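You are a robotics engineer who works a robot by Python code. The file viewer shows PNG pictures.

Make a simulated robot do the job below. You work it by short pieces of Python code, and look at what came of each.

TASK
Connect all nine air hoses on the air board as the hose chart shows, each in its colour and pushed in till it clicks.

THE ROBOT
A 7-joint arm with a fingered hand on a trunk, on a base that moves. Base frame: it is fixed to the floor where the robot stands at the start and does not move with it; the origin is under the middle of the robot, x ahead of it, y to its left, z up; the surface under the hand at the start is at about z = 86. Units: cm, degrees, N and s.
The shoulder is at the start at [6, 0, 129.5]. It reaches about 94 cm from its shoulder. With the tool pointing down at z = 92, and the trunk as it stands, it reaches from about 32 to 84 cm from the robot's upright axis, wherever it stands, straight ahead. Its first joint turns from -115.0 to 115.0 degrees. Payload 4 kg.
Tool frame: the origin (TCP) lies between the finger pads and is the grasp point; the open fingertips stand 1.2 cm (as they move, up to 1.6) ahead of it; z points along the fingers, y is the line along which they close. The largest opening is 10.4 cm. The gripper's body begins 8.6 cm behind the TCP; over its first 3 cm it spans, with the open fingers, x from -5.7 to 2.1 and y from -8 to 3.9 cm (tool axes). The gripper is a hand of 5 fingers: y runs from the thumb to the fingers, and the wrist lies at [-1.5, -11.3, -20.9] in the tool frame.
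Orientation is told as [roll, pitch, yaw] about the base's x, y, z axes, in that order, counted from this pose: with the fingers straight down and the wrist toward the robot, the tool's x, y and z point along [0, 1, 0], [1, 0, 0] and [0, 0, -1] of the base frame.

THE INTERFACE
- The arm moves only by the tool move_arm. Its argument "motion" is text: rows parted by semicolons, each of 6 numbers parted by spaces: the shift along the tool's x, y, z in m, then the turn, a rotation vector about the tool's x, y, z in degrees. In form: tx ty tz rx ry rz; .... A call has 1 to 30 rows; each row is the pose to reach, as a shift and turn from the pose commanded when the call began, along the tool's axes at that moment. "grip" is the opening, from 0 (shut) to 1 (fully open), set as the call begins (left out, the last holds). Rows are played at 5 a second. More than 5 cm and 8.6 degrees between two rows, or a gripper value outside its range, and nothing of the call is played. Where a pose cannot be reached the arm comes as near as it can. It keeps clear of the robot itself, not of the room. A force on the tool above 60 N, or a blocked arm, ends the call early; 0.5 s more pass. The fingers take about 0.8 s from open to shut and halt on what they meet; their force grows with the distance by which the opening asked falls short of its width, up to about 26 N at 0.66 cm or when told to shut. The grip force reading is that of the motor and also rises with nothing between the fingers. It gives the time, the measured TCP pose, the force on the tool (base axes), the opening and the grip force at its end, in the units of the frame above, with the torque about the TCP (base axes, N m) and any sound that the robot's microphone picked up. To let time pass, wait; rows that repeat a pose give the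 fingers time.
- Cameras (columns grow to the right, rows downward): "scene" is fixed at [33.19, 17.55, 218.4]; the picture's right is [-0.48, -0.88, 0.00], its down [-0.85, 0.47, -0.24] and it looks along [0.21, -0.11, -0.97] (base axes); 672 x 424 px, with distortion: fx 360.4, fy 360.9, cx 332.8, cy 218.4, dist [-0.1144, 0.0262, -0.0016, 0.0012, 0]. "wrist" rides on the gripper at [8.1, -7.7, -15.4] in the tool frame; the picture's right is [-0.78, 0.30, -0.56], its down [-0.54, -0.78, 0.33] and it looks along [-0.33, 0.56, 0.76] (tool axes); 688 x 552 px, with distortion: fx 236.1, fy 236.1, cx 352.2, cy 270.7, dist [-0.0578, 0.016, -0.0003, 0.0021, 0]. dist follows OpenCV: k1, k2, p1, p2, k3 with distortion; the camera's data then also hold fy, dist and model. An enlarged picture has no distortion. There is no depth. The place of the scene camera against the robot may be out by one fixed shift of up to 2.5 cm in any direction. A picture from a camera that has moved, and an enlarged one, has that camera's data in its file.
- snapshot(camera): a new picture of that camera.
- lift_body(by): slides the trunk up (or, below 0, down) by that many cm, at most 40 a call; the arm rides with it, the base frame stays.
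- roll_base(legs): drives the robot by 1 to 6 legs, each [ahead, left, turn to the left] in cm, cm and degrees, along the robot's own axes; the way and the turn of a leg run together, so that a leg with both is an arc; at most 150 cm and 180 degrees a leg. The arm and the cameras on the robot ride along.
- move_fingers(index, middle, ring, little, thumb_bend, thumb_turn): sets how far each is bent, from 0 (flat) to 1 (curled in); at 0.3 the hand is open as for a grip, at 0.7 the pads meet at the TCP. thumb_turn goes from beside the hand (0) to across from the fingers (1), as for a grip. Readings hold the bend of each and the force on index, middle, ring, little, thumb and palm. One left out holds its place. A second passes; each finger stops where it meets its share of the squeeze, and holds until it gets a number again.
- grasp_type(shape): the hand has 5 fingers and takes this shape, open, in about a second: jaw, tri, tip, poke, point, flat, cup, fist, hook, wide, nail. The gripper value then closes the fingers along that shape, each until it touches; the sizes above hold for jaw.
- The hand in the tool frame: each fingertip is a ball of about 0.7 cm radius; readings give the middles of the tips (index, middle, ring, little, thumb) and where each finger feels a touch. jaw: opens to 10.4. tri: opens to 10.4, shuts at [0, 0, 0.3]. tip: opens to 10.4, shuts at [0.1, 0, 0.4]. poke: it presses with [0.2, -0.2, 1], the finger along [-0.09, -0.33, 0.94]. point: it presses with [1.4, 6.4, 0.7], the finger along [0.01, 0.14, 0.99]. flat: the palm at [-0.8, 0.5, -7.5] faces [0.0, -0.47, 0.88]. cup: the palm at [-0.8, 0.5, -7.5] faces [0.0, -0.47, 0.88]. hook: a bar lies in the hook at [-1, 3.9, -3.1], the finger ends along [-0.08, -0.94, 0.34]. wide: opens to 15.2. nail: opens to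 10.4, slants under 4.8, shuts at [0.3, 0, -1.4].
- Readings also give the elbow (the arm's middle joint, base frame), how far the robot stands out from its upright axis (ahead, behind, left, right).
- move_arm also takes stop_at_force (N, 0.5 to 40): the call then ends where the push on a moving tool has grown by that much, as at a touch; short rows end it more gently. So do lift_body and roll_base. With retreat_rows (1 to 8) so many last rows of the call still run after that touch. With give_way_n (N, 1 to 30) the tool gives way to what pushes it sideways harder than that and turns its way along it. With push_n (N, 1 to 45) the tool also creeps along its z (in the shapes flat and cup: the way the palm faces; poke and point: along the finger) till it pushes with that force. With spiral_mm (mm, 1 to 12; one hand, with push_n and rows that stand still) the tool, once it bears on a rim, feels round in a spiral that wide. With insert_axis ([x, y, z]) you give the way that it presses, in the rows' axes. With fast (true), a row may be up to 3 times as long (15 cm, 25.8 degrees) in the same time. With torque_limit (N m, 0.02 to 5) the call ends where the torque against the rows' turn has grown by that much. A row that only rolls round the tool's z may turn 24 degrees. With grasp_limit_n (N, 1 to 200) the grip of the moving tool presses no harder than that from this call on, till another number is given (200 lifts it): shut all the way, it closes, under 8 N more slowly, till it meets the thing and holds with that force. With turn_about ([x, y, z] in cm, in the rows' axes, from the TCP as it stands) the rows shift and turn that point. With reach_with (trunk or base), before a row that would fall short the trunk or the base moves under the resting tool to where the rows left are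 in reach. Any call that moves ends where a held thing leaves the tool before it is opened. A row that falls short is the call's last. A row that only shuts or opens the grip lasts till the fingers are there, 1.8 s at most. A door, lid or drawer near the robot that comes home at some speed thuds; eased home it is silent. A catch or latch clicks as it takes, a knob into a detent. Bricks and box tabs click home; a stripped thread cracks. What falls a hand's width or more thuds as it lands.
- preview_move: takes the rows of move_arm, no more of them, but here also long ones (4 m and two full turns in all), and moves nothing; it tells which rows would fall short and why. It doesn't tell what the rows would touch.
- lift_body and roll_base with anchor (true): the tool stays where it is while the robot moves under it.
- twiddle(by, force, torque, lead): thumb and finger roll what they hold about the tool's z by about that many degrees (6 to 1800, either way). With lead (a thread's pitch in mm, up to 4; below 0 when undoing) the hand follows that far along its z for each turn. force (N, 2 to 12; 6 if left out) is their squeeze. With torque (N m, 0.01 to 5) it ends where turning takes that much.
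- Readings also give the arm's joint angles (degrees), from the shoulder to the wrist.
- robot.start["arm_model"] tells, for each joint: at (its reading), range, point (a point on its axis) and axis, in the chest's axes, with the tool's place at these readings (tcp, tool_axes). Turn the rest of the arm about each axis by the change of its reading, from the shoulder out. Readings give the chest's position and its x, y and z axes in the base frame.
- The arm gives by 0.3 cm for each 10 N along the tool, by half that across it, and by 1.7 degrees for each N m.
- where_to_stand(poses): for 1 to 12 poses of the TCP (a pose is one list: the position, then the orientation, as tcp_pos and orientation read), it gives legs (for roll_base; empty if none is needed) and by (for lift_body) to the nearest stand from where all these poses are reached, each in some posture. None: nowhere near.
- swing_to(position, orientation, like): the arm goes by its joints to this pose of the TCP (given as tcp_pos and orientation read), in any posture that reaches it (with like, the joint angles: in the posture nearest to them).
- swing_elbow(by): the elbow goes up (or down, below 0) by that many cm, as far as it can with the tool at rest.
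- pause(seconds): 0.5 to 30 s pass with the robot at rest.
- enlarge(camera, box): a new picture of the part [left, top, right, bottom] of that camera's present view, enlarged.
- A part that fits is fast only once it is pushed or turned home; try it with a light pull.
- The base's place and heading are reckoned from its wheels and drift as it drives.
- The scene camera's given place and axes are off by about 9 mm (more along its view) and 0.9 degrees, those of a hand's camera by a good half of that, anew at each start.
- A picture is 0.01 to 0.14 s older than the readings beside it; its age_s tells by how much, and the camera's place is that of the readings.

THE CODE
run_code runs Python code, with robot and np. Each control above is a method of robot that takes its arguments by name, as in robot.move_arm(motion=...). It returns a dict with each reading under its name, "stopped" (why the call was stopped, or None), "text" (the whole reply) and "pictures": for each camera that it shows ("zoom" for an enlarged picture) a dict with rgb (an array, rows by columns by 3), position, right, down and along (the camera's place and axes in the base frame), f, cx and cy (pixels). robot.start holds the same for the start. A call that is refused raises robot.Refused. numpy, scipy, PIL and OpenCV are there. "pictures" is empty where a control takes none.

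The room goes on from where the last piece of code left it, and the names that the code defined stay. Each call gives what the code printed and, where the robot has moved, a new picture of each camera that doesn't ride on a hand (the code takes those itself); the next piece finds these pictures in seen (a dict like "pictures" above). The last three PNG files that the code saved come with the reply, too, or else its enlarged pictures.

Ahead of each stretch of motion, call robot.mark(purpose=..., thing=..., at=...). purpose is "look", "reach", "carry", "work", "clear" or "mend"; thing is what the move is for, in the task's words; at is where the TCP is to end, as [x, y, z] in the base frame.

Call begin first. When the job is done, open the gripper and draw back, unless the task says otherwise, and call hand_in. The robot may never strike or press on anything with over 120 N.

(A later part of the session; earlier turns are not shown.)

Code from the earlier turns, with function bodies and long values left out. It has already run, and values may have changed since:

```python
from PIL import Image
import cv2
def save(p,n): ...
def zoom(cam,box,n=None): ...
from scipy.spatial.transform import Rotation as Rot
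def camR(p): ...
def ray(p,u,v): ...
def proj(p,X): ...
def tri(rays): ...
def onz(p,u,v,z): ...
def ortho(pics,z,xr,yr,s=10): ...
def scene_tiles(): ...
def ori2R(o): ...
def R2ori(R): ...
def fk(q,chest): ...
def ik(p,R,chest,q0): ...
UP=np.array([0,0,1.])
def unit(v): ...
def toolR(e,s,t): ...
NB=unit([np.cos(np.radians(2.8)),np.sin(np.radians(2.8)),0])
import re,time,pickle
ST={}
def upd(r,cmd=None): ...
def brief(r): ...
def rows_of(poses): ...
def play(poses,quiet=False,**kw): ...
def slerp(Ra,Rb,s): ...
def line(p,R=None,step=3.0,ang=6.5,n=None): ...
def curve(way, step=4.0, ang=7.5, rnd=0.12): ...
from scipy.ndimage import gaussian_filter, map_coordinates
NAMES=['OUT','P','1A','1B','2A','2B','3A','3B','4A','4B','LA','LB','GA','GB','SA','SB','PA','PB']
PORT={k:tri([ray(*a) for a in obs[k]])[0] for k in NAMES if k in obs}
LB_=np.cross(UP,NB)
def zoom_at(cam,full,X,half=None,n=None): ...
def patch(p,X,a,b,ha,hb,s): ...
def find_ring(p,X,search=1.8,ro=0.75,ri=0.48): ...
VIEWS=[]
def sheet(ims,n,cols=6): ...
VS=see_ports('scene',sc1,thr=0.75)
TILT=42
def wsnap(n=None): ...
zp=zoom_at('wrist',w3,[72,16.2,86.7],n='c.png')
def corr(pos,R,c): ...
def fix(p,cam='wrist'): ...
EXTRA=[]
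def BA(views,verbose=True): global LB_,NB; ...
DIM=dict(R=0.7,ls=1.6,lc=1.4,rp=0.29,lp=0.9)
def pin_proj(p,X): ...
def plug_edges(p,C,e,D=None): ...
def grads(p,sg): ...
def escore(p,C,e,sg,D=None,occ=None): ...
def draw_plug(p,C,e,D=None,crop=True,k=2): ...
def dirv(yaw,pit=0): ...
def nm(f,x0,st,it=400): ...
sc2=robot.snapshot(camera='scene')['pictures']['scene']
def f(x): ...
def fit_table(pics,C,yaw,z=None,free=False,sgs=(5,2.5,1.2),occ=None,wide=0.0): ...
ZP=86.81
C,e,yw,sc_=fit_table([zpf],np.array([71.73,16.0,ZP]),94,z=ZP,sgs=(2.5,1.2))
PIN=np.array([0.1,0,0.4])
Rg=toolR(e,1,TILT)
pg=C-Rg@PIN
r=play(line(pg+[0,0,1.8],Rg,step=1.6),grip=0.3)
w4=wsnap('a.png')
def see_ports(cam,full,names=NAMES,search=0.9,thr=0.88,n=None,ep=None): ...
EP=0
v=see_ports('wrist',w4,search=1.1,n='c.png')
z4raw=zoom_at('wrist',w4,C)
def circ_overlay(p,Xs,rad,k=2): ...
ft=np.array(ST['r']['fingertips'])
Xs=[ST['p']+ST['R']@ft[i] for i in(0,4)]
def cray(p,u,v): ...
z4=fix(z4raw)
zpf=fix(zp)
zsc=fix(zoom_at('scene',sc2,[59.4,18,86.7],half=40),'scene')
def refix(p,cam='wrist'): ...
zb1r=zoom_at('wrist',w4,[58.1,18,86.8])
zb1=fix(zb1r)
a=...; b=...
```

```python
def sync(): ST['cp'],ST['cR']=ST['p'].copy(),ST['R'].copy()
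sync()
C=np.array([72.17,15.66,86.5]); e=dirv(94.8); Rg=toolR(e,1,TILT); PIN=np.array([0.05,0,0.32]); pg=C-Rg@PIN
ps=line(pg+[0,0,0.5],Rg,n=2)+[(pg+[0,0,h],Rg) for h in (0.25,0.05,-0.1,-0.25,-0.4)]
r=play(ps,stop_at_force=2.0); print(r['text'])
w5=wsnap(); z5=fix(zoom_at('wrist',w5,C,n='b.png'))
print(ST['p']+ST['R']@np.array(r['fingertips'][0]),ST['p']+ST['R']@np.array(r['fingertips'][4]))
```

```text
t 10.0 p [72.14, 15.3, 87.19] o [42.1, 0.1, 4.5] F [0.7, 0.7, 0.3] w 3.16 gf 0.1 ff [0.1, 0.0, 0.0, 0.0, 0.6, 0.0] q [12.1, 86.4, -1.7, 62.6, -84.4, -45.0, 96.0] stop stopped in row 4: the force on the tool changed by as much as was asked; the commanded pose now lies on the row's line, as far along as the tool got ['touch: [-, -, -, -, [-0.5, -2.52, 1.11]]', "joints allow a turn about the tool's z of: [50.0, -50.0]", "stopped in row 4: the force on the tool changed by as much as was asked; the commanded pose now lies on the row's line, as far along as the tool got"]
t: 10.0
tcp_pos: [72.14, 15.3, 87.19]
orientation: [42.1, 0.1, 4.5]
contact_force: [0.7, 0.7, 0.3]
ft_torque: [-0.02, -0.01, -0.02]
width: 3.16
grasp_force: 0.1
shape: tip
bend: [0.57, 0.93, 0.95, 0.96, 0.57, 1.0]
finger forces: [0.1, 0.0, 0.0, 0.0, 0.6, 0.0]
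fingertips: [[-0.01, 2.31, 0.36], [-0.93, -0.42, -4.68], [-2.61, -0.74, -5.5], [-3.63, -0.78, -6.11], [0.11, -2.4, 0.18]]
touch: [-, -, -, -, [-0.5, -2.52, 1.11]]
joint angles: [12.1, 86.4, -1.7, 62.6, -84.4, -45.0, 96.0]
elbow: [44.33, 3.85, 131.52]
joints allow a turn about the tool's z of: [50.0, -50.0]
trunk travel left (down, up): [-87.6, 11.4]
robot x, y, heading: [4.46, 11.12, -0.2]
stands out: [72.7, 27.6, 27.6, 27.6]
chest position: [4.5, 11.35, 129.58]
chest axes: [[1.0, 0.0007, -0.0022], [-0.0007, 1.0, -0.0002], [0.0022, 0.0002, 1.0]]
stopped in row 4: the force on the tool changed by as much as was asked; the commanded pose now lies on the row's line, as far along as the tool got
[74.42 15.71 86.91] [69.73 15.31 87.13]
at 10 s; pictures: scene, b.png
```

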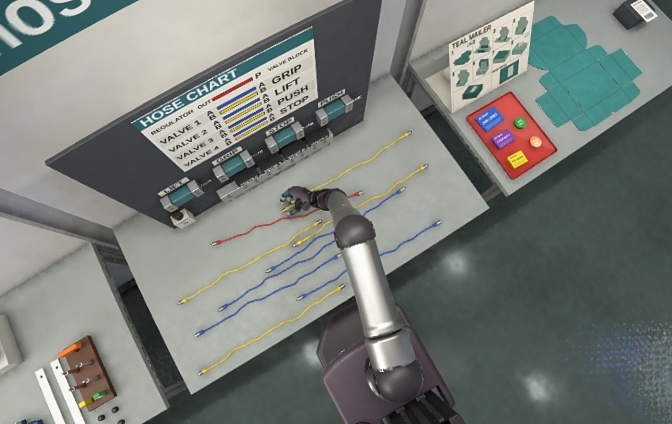

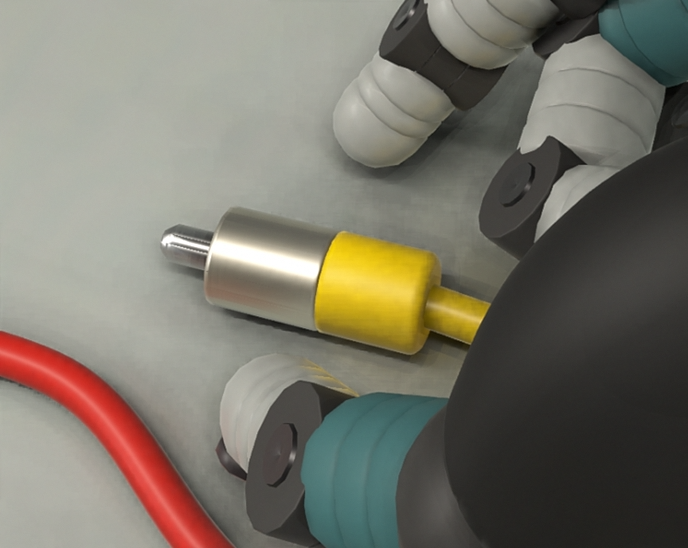

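```python
z5raw=zoom_at('wrist',w5,C); z5=fix(z5raw)
ft=np.array(ST['r']['fingertips']); Xs=[ST['p']+ST['R']@ft[i] for i in(0,4)]
Image.fromarray(circ_overlay(z5,Xs,0.7)).save('a.png')
v=see_ports('wrist',w5); VIEWS.append(v); print(list(v['obs']))
for z in (86.4,86.7,87.0):
    a=fit_table([z5],np.r_[C[:2],z],yw,z=z,wide=0.6); print(a)
Image.fromarray(draw_plug(z5,*a[:2])).save('b.png')
```

```text
['OUT', 'P', '1A', '1B', '2A', '2B', '3A', '3B']
(array([72.01, 15.76, 86.4 ]), array([-0.07,  1.  ,  0.  ]), np.float64(94.18908208173266), np.float64(0.4242171594202557))
(array([71.91, 15.64, 86.7 ]), array([-0.08,  1.  ,  0.  ]), np.float64(94.36961156620374), np.float64(0.4840515003527087))
(array([71.8 , 15.53, 87.  ]), array([-0.08,  1.  ,  0.  ]), np.float64(94.4072517145704), np.float64(0.5074844008050734))
at 10 s; pictures: a.png, b.png
```

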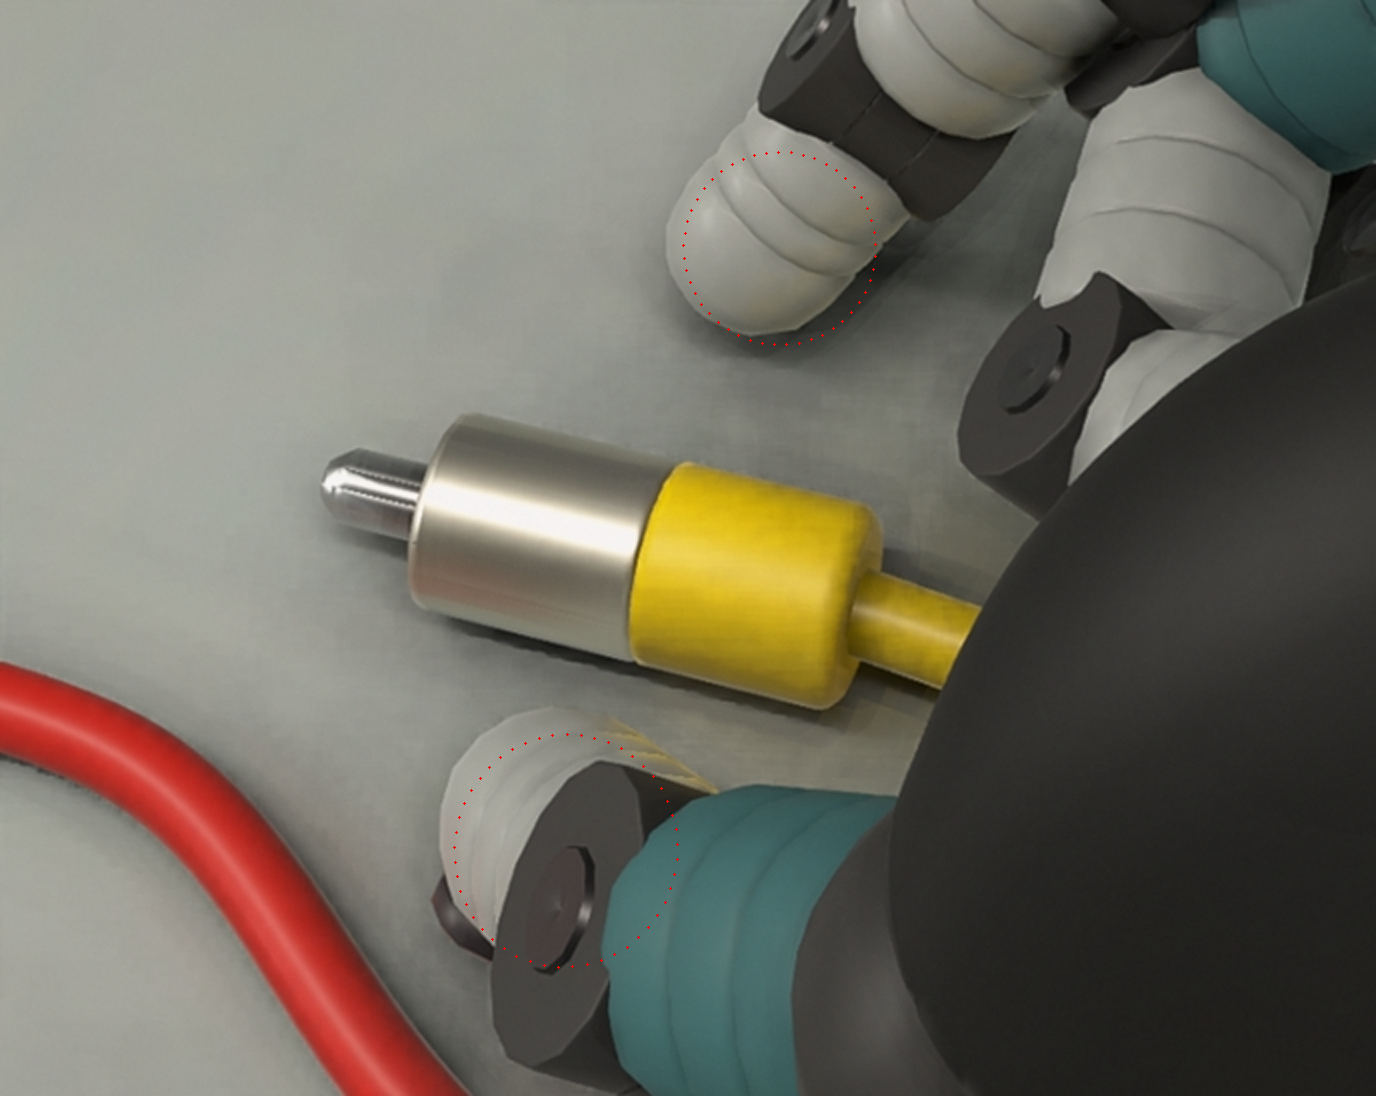

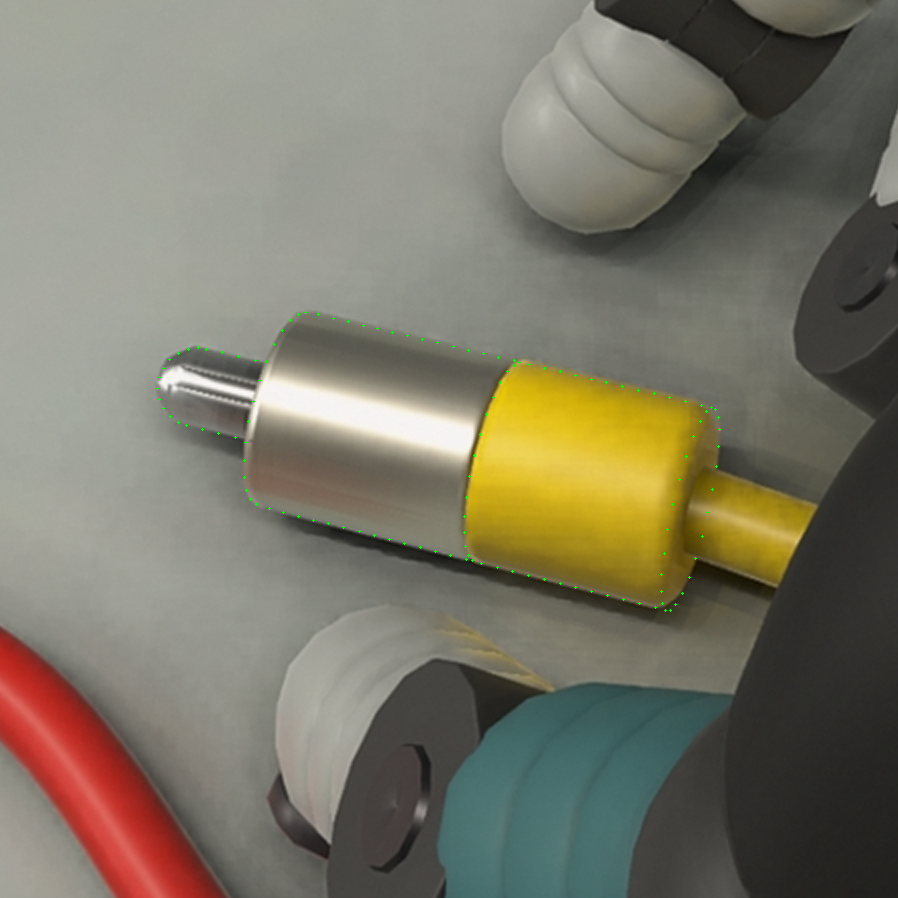

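```python
EXTRA[0]=EXTRA[0][:2]+(0.12,)
EXTRA.append((cray(z5raw,762/2-.25,240/2-.25),camR(z5raw).T@(Xs[0]-z5raw['position']),0.08))
sync()
p=ST['cp']+[-0.15,0.1,0]
r=play([(p,ST['cR'])]*5,grip=0.0); print(r['text'])
w6=wsnap(); z6raw=zoom_at('wrist',w6,C,n='b.png')
```

```text
t 11.7 p [72.12, 15.45, 87.69] o [42.3, -0.3, 4.5] F [0.8, 0.3, 9.4] w 0.7 gf 25.8 ff [20.1, 0.0, 0.1, 0.0, 20.1, 0.0] q [12.1, 86.0, -1.6, 62.9, -84.2, -45.1, 95.9] stop None ['mean force: [-0.09, 0.25, 2.01]', 'touch: [[-0.25, 0.33, 0.78], -, -, -, [-0.11, -0.8, 0.8]]', "joints allow a turn about the tool's z of: [50.0, -50.0]"]
t: 11.7
tcp_pos: [72.12, 15.45, 87.69]
orientation: [42.3, -0.3, 4.5]
contact_force: [0.8, 0.3, 9.4]
mean force: [-0.09, 0.25, 2.01]
ft_torque: [0.02, 0.04, -0.01]
width: 0.7
grasp_force: 25.8
shape: tip
bend: [0.71, 0.96, 0.98, 0.99, 0.66, 1.0]
finger forces: [20.1, 0.0, 0.1, 0.0, 20.1, 0.0]
fingertips: [[0.17, 0.32, 0.12], [-0.92, -0.5, -5.13], [-2.51, -0.64, -6.0], [-3.57, -0.87, -6.54], [0.3, -0.94, 0.1]]
touch: [[-0.25, 0.33, 0.78], -, -, -, [-0.11, -0.8, 0.8]]
joint angles: [12.1, 86.0, -1.6, 62.9, -84.2, -45.1, 95.9]
elbow: [44.43, 3.86, 132.11]
joints allow a turn about the tool's z of: [50.0, -50.0]
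trunk travel left (down, up): [-87.6, 11.4]
robot x, y, heading: [4.46, 11.12, -0.2]
stands out: [72.8, 27.6, 27.6, 27.6]
chest position: [4.39, 11.35, 129.55]
chest axes: [[1.0, 0.0008, -0.0013], [-0.0008, 1.0, -0.0003], [0.0013, 0.0003, 1.0]]
at 12 s; pictures: scene, b.png
```

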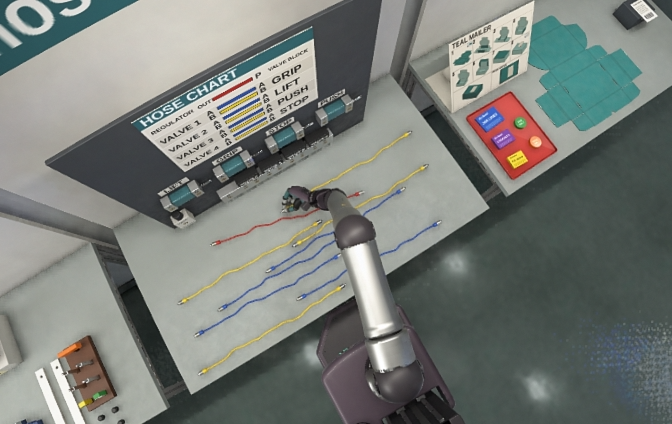

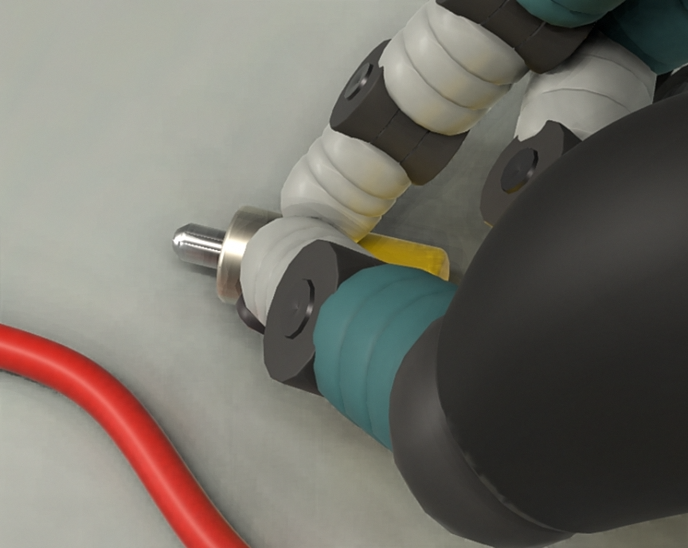

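```python
z6=fix(z6raw)
def tips_world(): ft=np.array(ST['r']['fingertips']); return ST['p']+ft@ST['R'].T
def fit_free(p,C0,e0,prior=None,n=40,sp=0.3,sa=12,occ=None,seed=0,sgs=(5,2.5,1.3)):
    rg=np.random.default_rng(seed); a=unit(np.cross(UP,e0)); b=np.cross(e0,a)
    def pose(x): return C0+x[:3],unit(e0+a*np.tan(np.radians(x[3]))+b*np.tan(np.radians(x[4])))
    def f(x): 
        C,e=pose(x); return -escore(p,C,e,sg,occ=occ)+(prior(C,e) if prior else 0)
    sg=sgs[0]; X=rg.normal(size=(1500,5))*[sp,sp,sp,sa,sa]; X[0]=0; sc=[f(x) for x in X]; X=X[np.argsort(sc)[:n]]
    out=[]
    for x in X:
        for sg in sgs: x=nm(f,x,np.array([.04,.04,.04,1.5,1.5])*sg**.7,250)
        out.append((f(x),x))
    out.sort(key=lambda t:t[0])
    return [(pose(x)+(-s,)) for s,x in out]
o=fit_free(z6,np.array([71.9,15.6,87.0]),dirv(94,20),n=10)
for C_,e_,s_ in o[:6]: print(C_,np.degrees(np.arctan2(e_[1],e_[0])),np.degrees(np.arcsin(e_[2])),s_,'tool',ST['R'].T@(C_-ST['p']),ST['R'].T@e_)
sheet([draw_plug(z6,*o[0][:2]),circ_overlay(z6,tips_world()[[0,4]],0.7,1)],'a.png')
zoom_at('scene',sc2,[72,16,87],half=30,n='b.png')
```

```text
[71.64 15.38 87.08] 87.97177059593601 0.7603370466004137 0.23278119757621032 tool [-0.43 -0.49  0.43] [0.74 0.11 0.66]
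[71.64 15.38 87.08] 87.94233575490333 0.7238885326856526 0.23272684702354168 tool [-0.43 -0.49  0.43] [0.74 0.11 0.66]
[71.64 15.38 87.09] 87.99545883084355 0.6384340855942311 0.23264501639520813 tool [-0.43 -0.49  0.42] [0.74 0.11 0.66]
[72.34 15.78 86.12] 112.8787803276482 32.92351440277285 0.22958395979287924 tool [-0.83  0.24  1.37] [ 0.96 -0.26  0.13]
[71.75 15.28 87.42] 100.33944614201816 5.7457033540659 0.2137025105235159 tool [-0.28 -0.39  0.1 ] [ 0.8  -0.1   0.59]
[71.74 15.28 87.42] 100.24499277587357 5.750274189259537 0.21366646368178857 tool [-0.28 -0.39  0.1 ] [ 0.8  -0.1   0.59]
at 12 s; pictures: a.png, b.png
```

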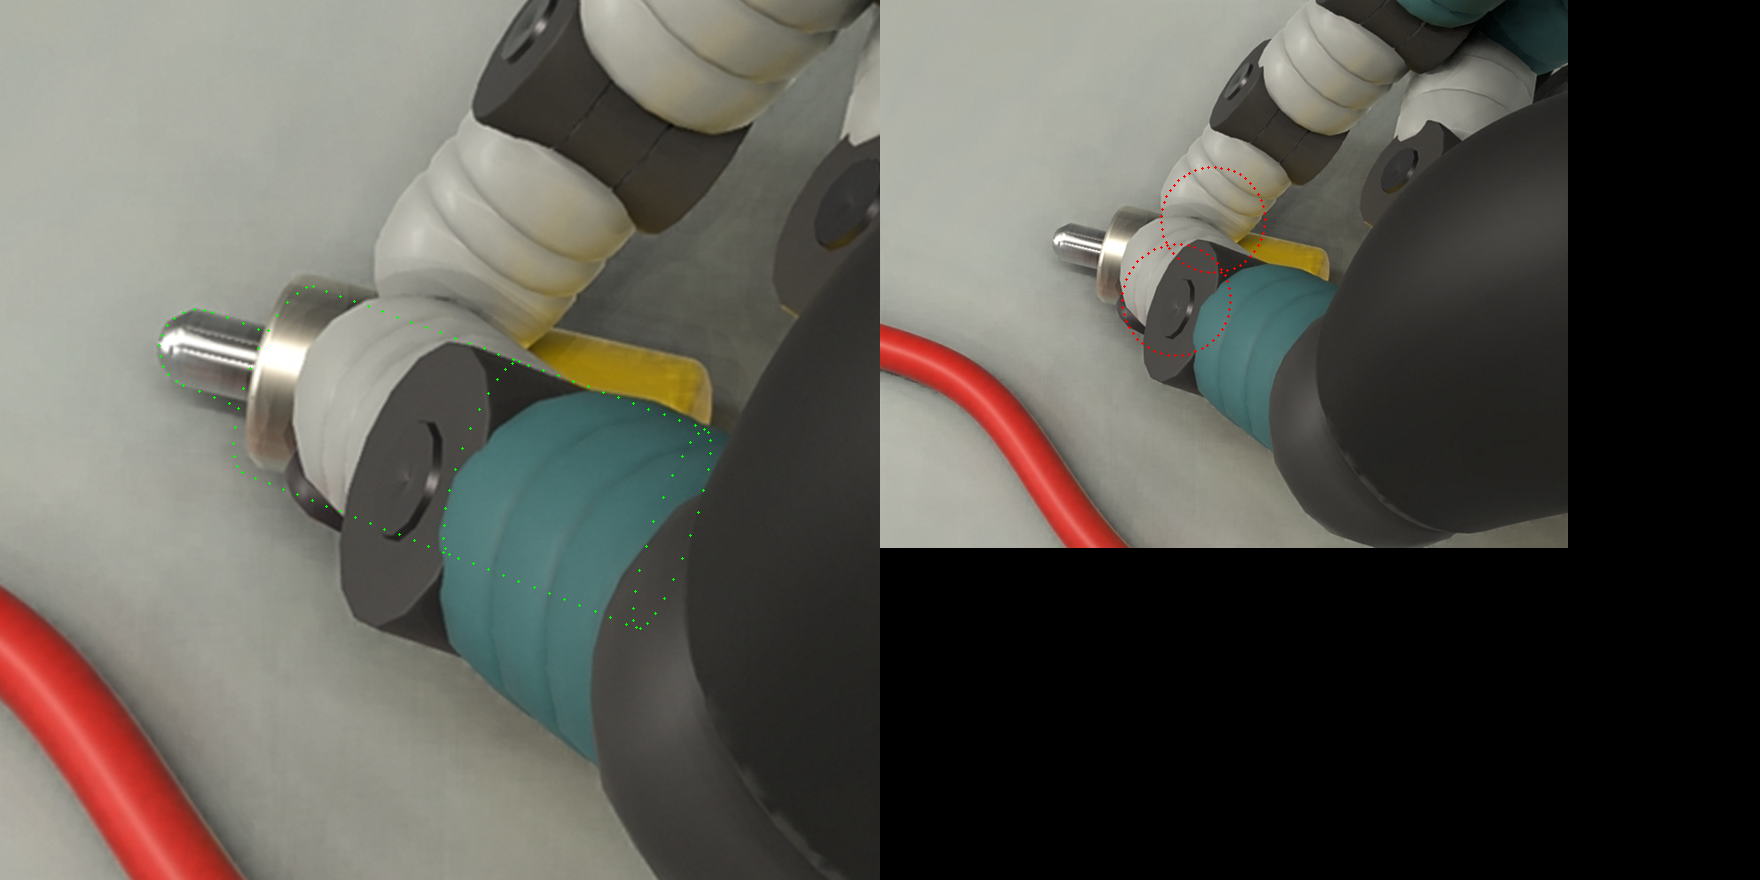

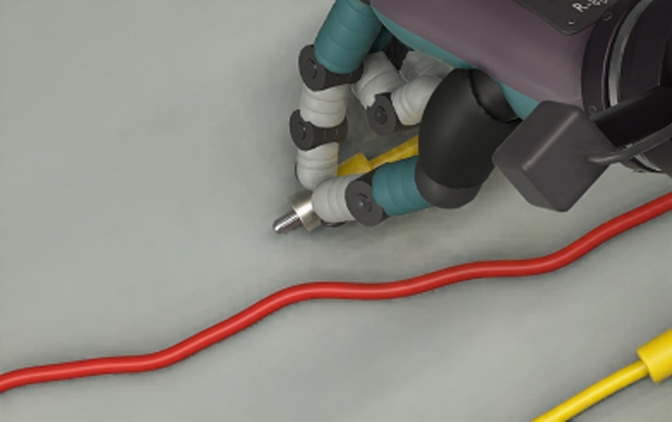

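```python
def tipinfo():
    r=ST['r']; T=tips_world(); print('  tips tool',r['fingertips'][0],r['fingertips'][4],'world',T[0],T[4],'gap',round(np.linalg.norm(T[0]-T[4]),2),'bend',r['bend'])
robot.mark(purpose='mend',thing='yellow hose plug',at=[72,15.5,87])
p=ST['cp']+[0,0,-0.12]
r=play([(ST['cp'],ST['cR'])]*2+[(p,ST['cR'])]*2,grip=0.24); tipinfo()
w7=wsnap(); z7raw=zoom_at('wrist',w7,C,n='b.png'); z7=fix(z7raw)
print(fit_table([z7],np.r_[C[:2],86.7],yw,z=86.7,wide=0.6))
```

```text
t 14.3 p [72.12, 15.32, 87.11] o [41.9, 0.2, 4.6] F [0.7, 0.2, 1.1] w 2.79 gf 0.0 ff [0.0, 0.1, 0.1, 0.0, 1.2, 0.1] q [12.0, 86.3, -1.8, 62.9, -84.2, -44.9, 95.8] stop None ['touch: [-, -, -, -, [-0.5, -2.24, 1.16]]', "joints allow a turn about the tool's z of: [50.0, -50.0]"]
  tips tool [0.03, 2.03, 0.37] [0.16, -2.08, 0.35] world [74.12 15.75 86.85] [70.02 15.5  86.96] gap 4.11 bend [0.6, 0.93, 0.95, 0.96, 0.59, 1.0]
(array([72.08, 15.63, 86.7 ]), array([-0.08,  1.  ,  0.  ]), np.float64(94.62846081134435), np.float64(0.5040500661648529))
at 14 s; pictures: scene, b.png
```

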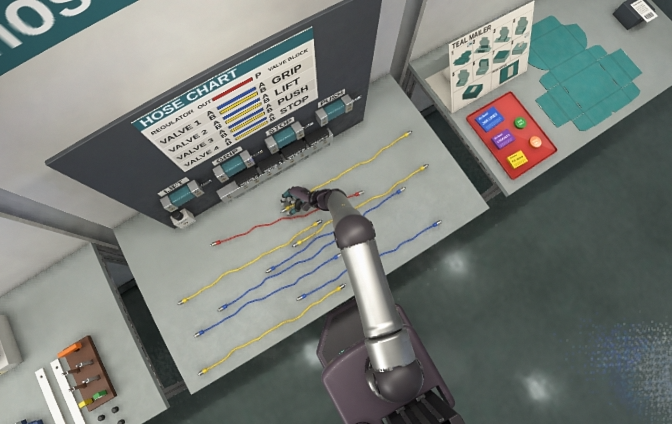

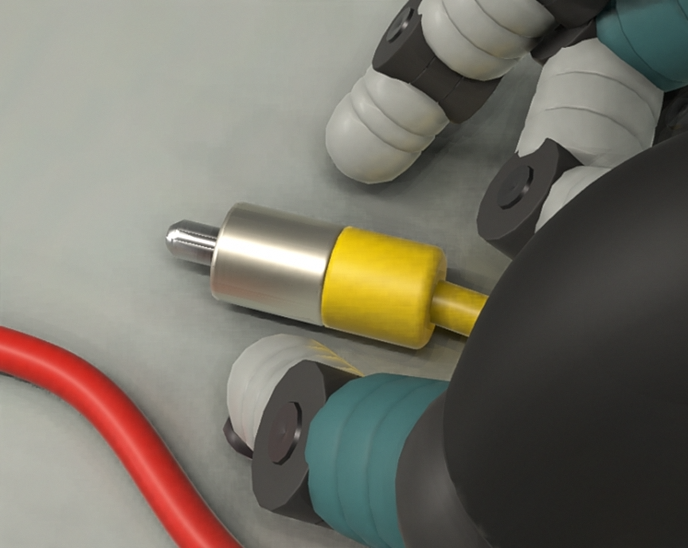

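```python
p=ST['cp']+[0,0,-0.17]
r=play([(p,ST['cR'])]*7,grip=0.0,grasp_limit_n=5); tipinfo()
w8=wsnap(); z8raw=zoom_at('wrist',w8,C,n='b.png')
```

```text
t 16.4 p [72.12, 15.32, 87.16] o [42.1, -0.1, 4.6] F [0.8, -0.7, 5.6] w 0.64 gf 4.9 ff [8.8, 0.0, 0.1, 0.0, 7.7, 0.0] q [12.0, 86.4, -1.8, 62.7, -84.1, -44.9, 95.7] stop None ['mean force: [0.2, -0.6, 6.18]', 'touch: [[-0.25, 0.89, 0.65], -, -, -, [-0.06, -0.93, 0.56]]', "joints allow a turn about the tool's z of: [50.0, -50.0]"]
  tips tool [0.05, 1.09, 0.41] [0.12, -1.16, 0.21] world [73.18 15.72 86.89] [70.95 15.46 87.08] gap 2.26 bend [0.65, 0.97, 0.99, 1.0, 0.67, 1.0]
at 16 s; pictures: scene, b.png
```

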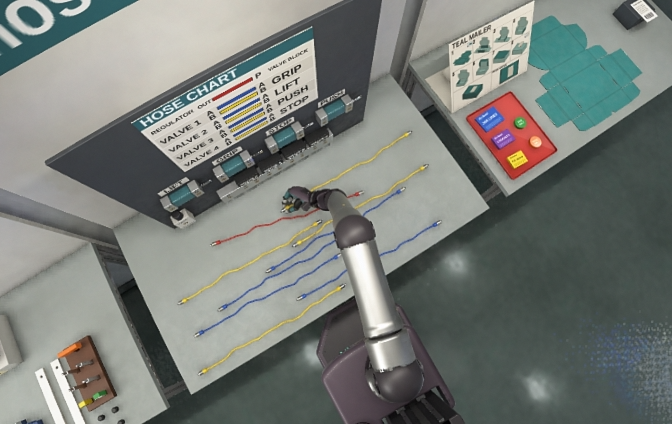

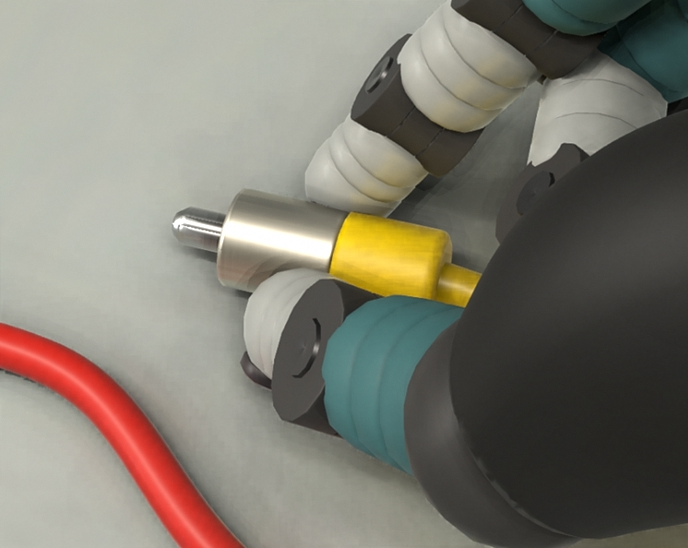

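```python
z8=fix(z8raw)
def show_fit(o,k=3):
    for t in o[:k]:
        C_,e_,s_=t; print('  C',C_,'yaw %.1f pitch %.1f score %.3f'%(np.degrees(np.arctan2(e_[1],e_[0])),np.degrees(np.arcsin(e_[2])),s_),'tool',ST['R'].T@(C_-ST['p']),ST['R'].T@e_)
o=fit_free(z8,np.array([72.1,15.6,86.7]),dirv(94,0),n=5,sp=0.15,sa=5); show_fit(o); im1=draw_plug(z8,*o[0][:2])
robot.mark(purpose='carry',thing='yellow hose plug',at=[83.5,-8.4,94])
r=play([(ST['cp']+[0,0,h],ST['cR']) for h in (0.5,1.2,2.0,2.7)]); tipinfo()
w9=wsnap(); z9raw=zoom_at('wrist',w9,ST['p']); z9=fix(z9raw)
o=fit_free(z9,ST['p']+ST['R']@[-0.1,0,0.5],dirv(94,0),n=6,sp=0.2,sa=8); show_fit(o)
sheet([im1,draw_plug(z9,*o[0][:2])],'a.png'); save(z9,'b.png')
```

```text
C [72.39 15.76 86.41] yaw 96.6 pitch 2.3 score 0.333 tool [-0.2   0.3   0.84] [ 0.77 -0.04  0.64]
  C [72.39 15.76 86.41] yaw 96.6 pitch 2.3 score 0.333 tool [-0.2   0.3   0.83] [ 0.77 -0.04  0.64]
  C [72.39 15.76 86.41] yaw 96.6 pitch 2.3 score 0.333 tool [-0.2   0.3   0.84] [ 0.77 -0.04  0.64]
t 17.9 p [71.94, 15.29, 89.81] o [41.8, 0.1, 4.5] F [0.1, 0.2, -0.7] w 0.71 gf 3.2 ff [4.2, 0.0, 0.0, 0.0, 4.2, 0.0] q [11.8, 82.3, -2.2, 66.6, -84.3, -45.0, 96.2] stop None ['touch: [[-0.02, 0.7, 0.34], -, -, -, [0.02, -0.67, 0.42]]', "joints allow a turn about the tool's z of: [50.0, -60.0]"]
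  tips tool [0.08, 1.18, 0.41] [0.02, -1.21, 0.28] world [73.09 15.71 89.56] [70.72 15.4  89.62] gap 2.39 bend [0.65, 0.97, 0.99, 1.0, 0.67, 1.0]
  C [72.26 15.75 88.94] yaw 98.3 pitch 3.2 score 0.369 tool [-0.26  0.35  0.94] [ 0.78 -0.07  0.62]
  C [72.26 15.75 88.94] yaw 98.3 pitch 3.2 score 0.369 tool [-0.26  0.35  0.94] [ 0.78 -0.07  0.62]
  C [72.26 15.75 88.93] yaw 98.3 pitch 3.2 score 0.369 tool [-0.26  0.35  0.94] [ 0.78 -0.07  0.62]
at 18 s; pictures: scene, a.png, b.png
```

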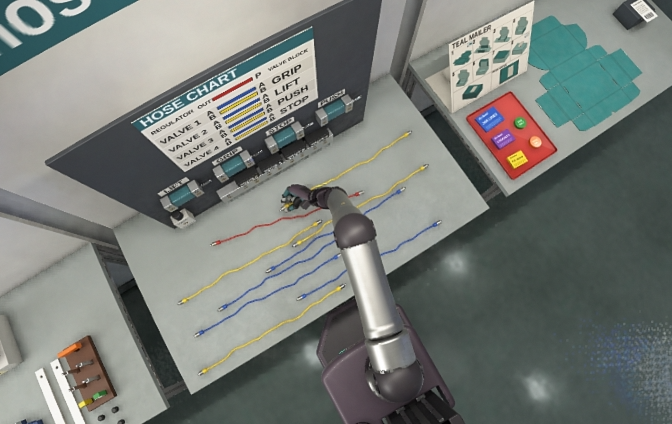

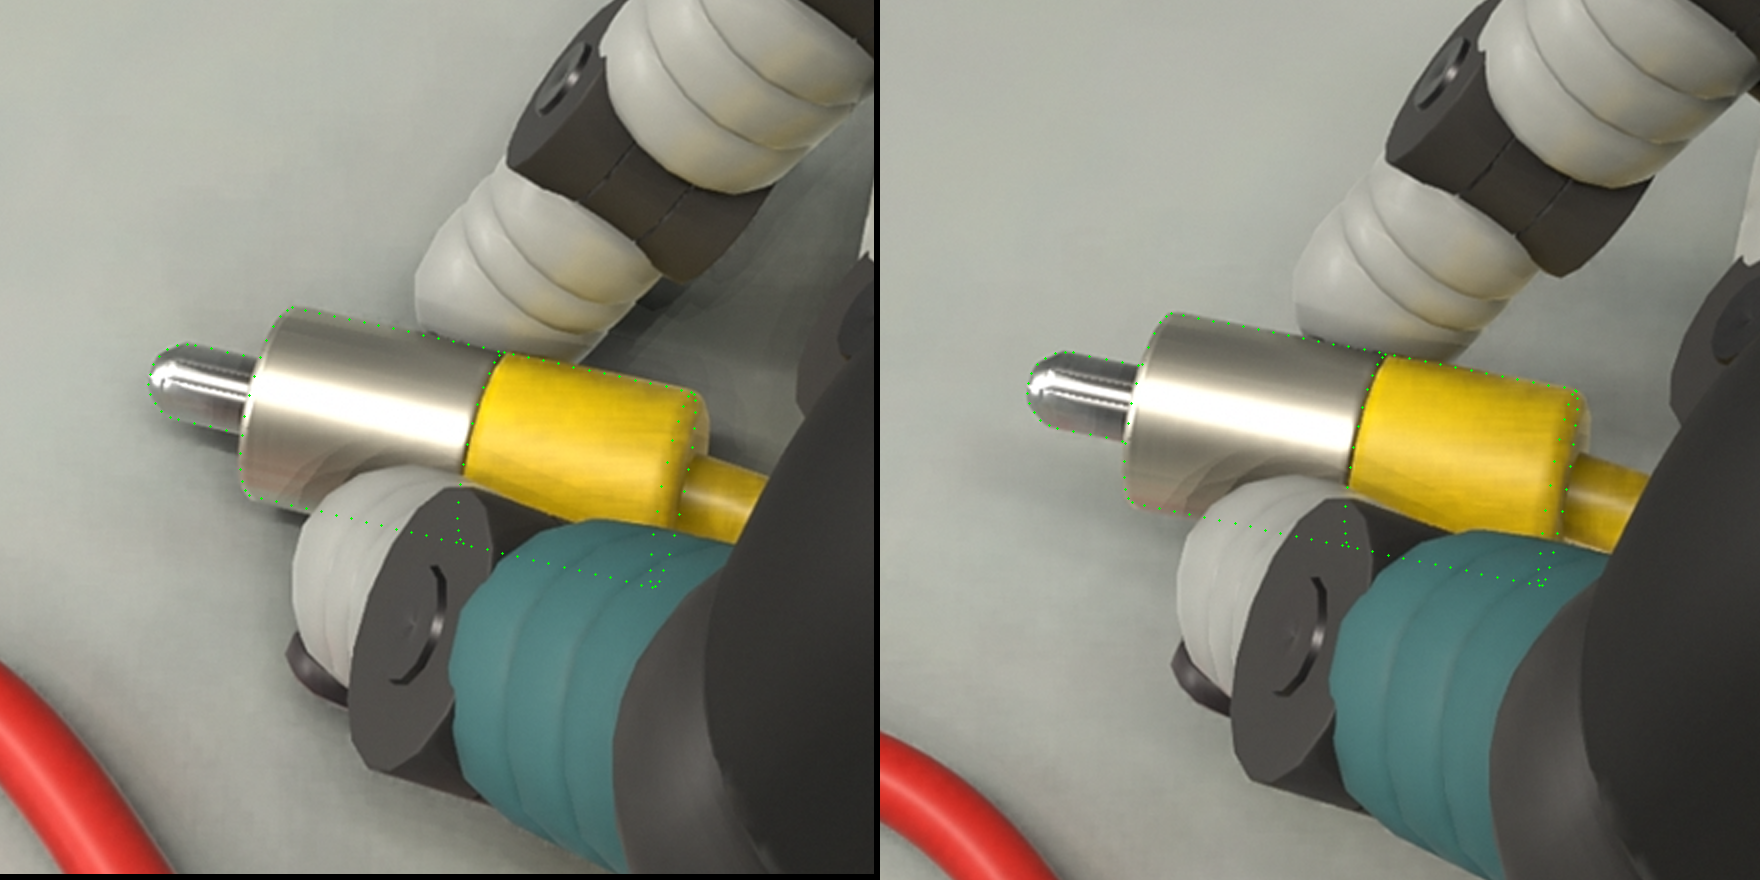

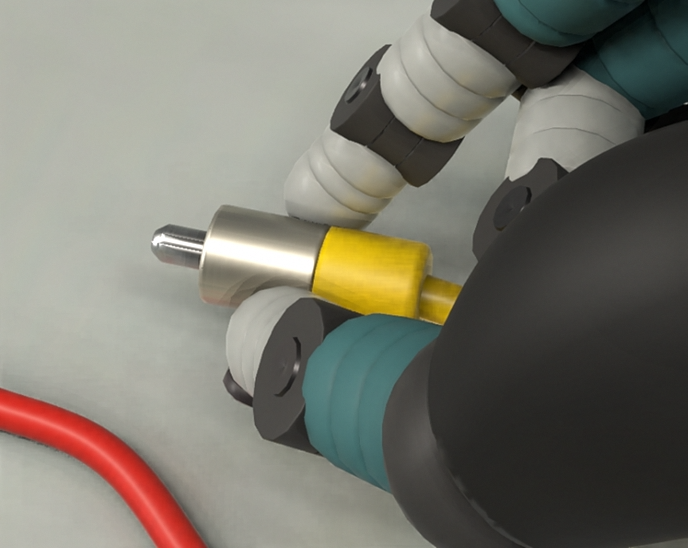

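```python
r=play([(ST['cp']+[0,0,0.3*i],ST['cR']) for i in (1,2,3)],grip=0.0,grasp_limit_n=12); tipinfo()
w10=wsnap(); z10raw=zoom_at('wrist',w10,ST['p']); z10=fix(z10raw); save(z10,'b.png')
# refine dimensions on the lying plug
def f(x):
    D=dict(R=x[3],ls=x[4],lc=x[7],rp=x[5],lp=x[6]); return -escore(pic,np.r_[x[:2],86.7],dirv(x[2],x[8]),1.2,D)
for pic,c0 in((z7,[72.08,15.63]),(z5,[71.91,15.64])):
    x=np.r_[c0,94.5,0.675,1.57,0.27,0.93,1.35,0]
    for i in range(3): x=nm(f,x,[.02,.02,1,.01,.03,.01,.03,.04,2],900)
    print(np.round(x,3).tolist(),f(x))
Image.fromarray(draw_plug(pic,np.r_[x[:2],86.7],dirv(x[2],x[8]),dict(R=x[3],ls=x[4],lc=x[7],rp=x[5],lp=x[6]),k=3)).save('a.png')
```

```text
t 18.9 p [72.01, 15.49, 90.45] o [41.8, 0.1, 4.5] F [-0.2, -0.4, -0.1] w 0.53 gf 5.4 ff [6.2, 0.0, 0.0, 0.0, 6.0, 0.2] q [11.6, 81.1, -2.2, 67.5, -84.4, -45.0, 96.5] stop None ['touch: [[0.1, 0.7, 0.46], -, -, -, [0.06, -0.59, 0.42]]', "joints allow a turn about the tool's z of: [50.0, -60.0]"]
  tips tool [0.16, 1.15, 0.49] [0.21, -1.09, 0.39] world [73.12 16.02 90.19] [70.89 15.82 90.3 ] gap 2.24 bend [0.65, 0.99, 1.0, 1.0, 0.69, 1.0]
[72.087, 15.597, 93.965, 0.687, 1.602, 0.268, 0.98, 1.321, -1.643] -0.526251746880939
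[71.919, 15.607, 93.728, 0.69, 1.606, 0.269, 0.985, 1.327, -1.659] -0.518441355699378
at 19 s; pictures: scene, b.png, a.png
```

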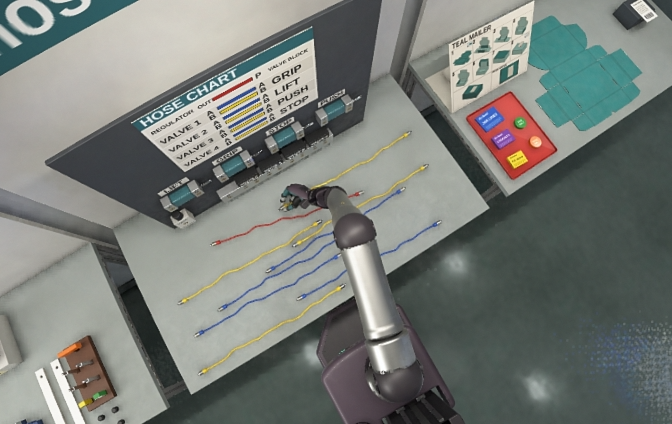

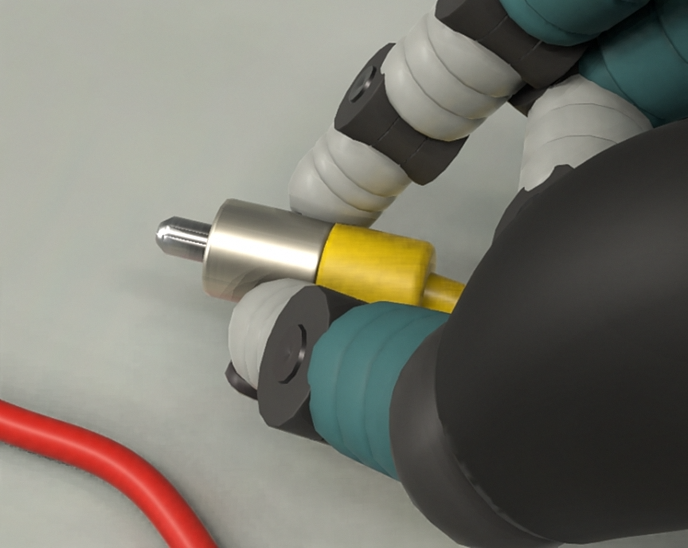

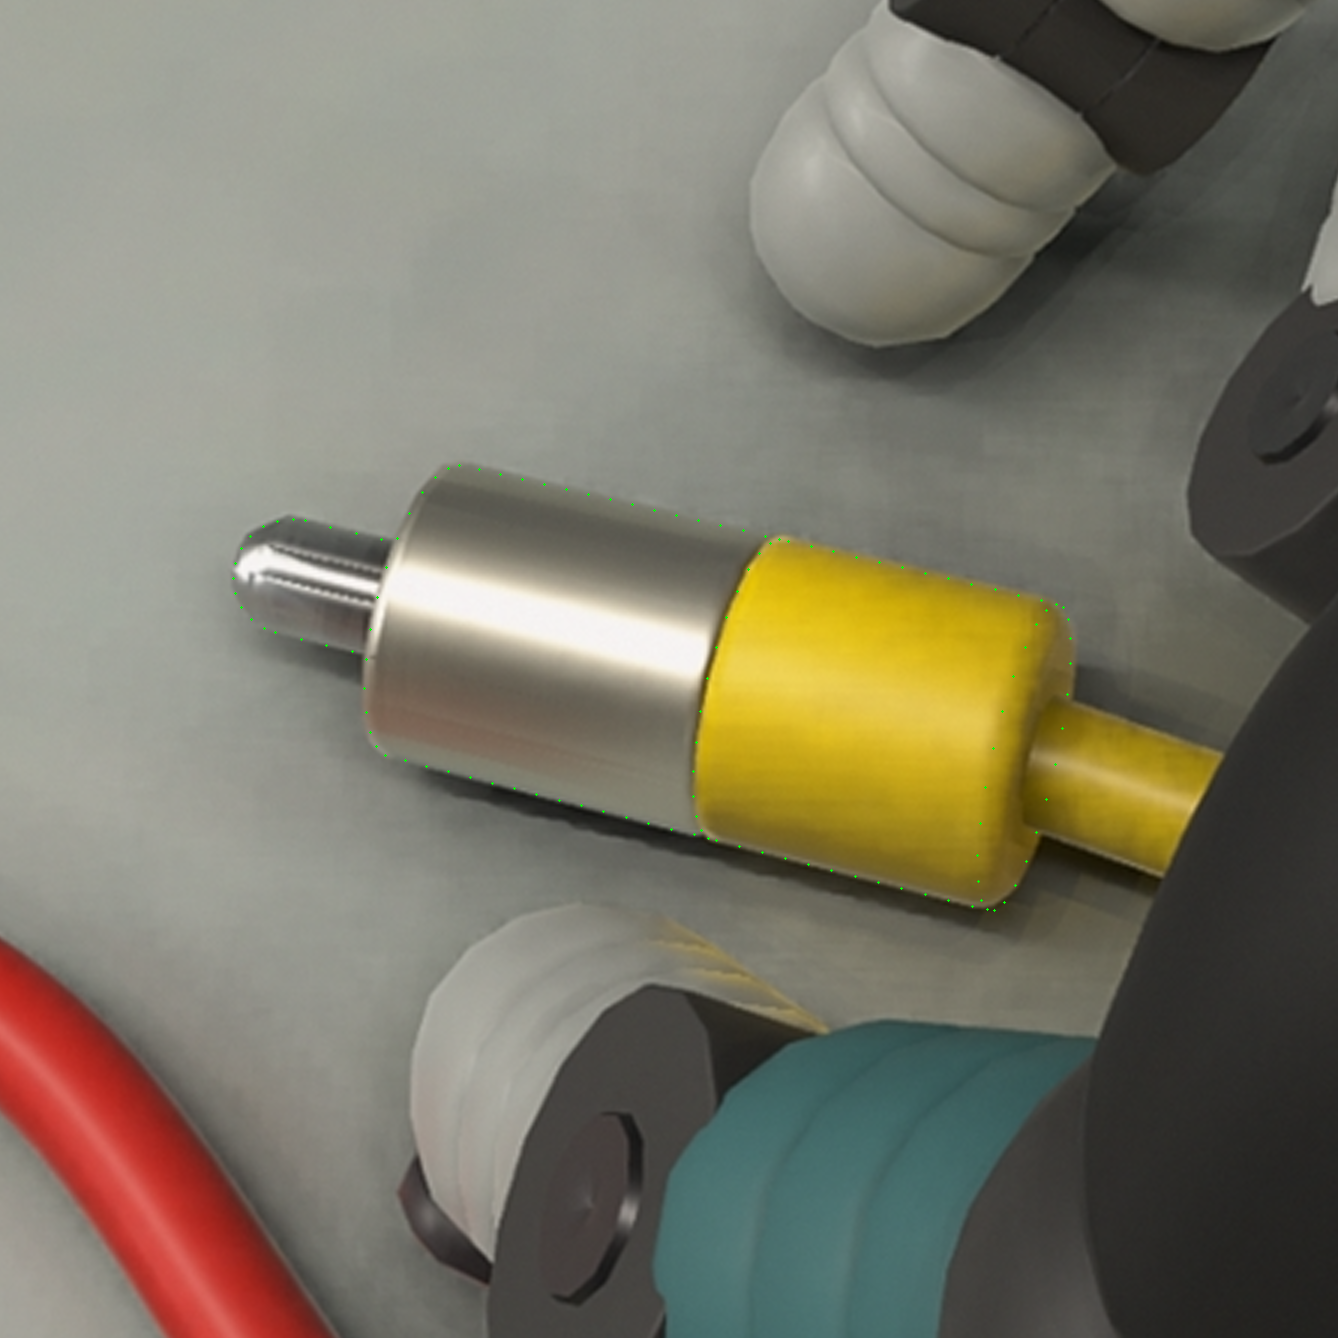

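```python
DIM.update(R=0.69,ls=1.6,lc=1.33,rp=0.27,lp=0.985)
from matplotlib.path import Path as MPath
```

```text
Traceback (most recent call last):
  File "code26", line 3, in <module>
    from matplotlib.path import Path as MPath
ModuleNotFoundError: No module named 'matplotlib'
at 19 s; pictures: none, as the robot has not moved
```

```python
DIM.update(R=0.69,ls=1.6,lc=1.33,rp=0.27,lp=0.985)
_poly=np.array([(222,335),(228,300),(248,281),(280,273),(330,282),(362,299),(400,299),(447,309),(458,275),(495,235),(520,190),(688,110),(688,548),(222,548)],float)
_pn=(_poly-[z10['cx'],z10['cy']])/z10['f']
_M=np.zeros((1000,1000),np.uint8); cv2.fillPoly(_M,[np.round(_pn*1000+500).astype(np.int32)],255); _M=cv2.GaussianBlur(_M,(0,0),2).astype(np.float32)/255
def occ_thumb(p,P):
    c=(P-p['position'])@camR(p); return 1-map_coordinates(_M,[c[:,1]/c[:,2]*1000+500,c[:,0]/c[:,2]*1000+500],order=1)
def touches():
    m=re.search(r'touch: \[(.*)\]',ST['r']['text'])
    if not m: return [None]*5
    return eval('['+re.sub(r'(?<![\d\[])-(?=,|$)','None',m.group(1))+']')
def grip_mid():
    t=touches(); ft=np.array(ST['r']['fingertips']); m=(ft[0]+ft[4])/2
    if t[0] is not None and t[4] is not None: m=0.5*m+0.25*(np.array(t[0])+np.array(t[4]))
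    return m
def inhand(sgn,e_t=None,C_t=None,n=5,sa=6,sp=0.2,name='a.png',full=None,verbose=True,wp=0.01):
    w=full or wsnap(); m=ST['p']+ST['R']@grip_mid(); z=fix(zoom_at('wrist',fix(w),m))
    e0=ST['R']@(np.array([sgn*np.cos(np.radians(TILT)),0,np.sin(np.radians(TILT))]) if e_t is None else e_t)
    C0=m if C_t is None else ST['p']+ST['R']@C_t
    los=unit(m-z['position'])
    def prior(C,e):
        k=unit(los-e*(los@e)); return wp*(((C-m)@k)/0.1)**2
    o=fit_free(z,C0,e0,prior=prior,n=n,sp=sp,sa=sa,occ=occ_thumb)
    if verbose: show_fit(o,2); print('  mid',grip_mid())
    C,e,s=o[0]
    if name: Image.fromarray(draw_plug(z,C,e)).save(name)
    return dict(C=ST['R'].T@(C-ST['p']),e=ST['R'].T@e,s=s,z=z,w=w,Cw=C,ew=e)
H=inhand(1)
def align_R(H,sgn,roll=0):
    Rn=toolR(NB,sgn,TILT); a=Rn@H['e']; ax=np.cross(a,NB)
    Rn=Rot.from_rotvec(ax/np.linalg.norm(ax)*np.arcsin(np.linalg.norm(ax))).as_matrix()@Rn
    return Rot.from_rotvec(NB*np.radians(roll)).as_matrix()@Rn
def tip_t(H): return H['C']+H['e']*(DIM['ls']+DIM['lp'])
def port_pose(H,Rn,X,gap): return X-NB*gap-Rn@tip_t(H)
Rn=align_R(H,1); pp=port_pose(H,Rn,PORT['4B'],1.5); print(pp,R2ori(Rn),PORT['4B'])
sync()
mid=(ST['cp']+pp)/2; mid[0]=73; mid[2]=95.5
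path=curve([(ST['cp']+[0,-1,2.5],ST['cR']),(mid,slerp(ST['cR'],Rn,0.6)),(pp-NB*4+[0,0,0.3],Rn),(pp,Rn)])
print(len(path)); print(robot.preview_move(motion=rows_of(path))['text'])
```

```text
C [72.14 15.68 90.21] yaw 94.1 pitch -1.4 score 0.340 tool [-0.03  0.14  0.3 ] [0.73 0.01 0.68]
  C [72.14 15.67 90.21] yaw 94.1 pitch -1.4 score 0.340 tool [-0.03  0.14  0.3 ] [0.73 0.01 0.68]
  mid [0.13 0.04 0.44]
[81.6  -8.83 94.08] [ 43.17  -0.   -86.71] [85.86 -8.75 93.84]
16
every row is in reach
fingertips at the last pose, as now bent (base frame): [[82.1, -10.1, 93.8], [77.1, -8.9, 97.7], [75.4, -8.8, 97.1], [74.3, -8.7, 96.7], [82.0, -7.8, 94.0]]
at 19 s; pictures: scene, a.png
```

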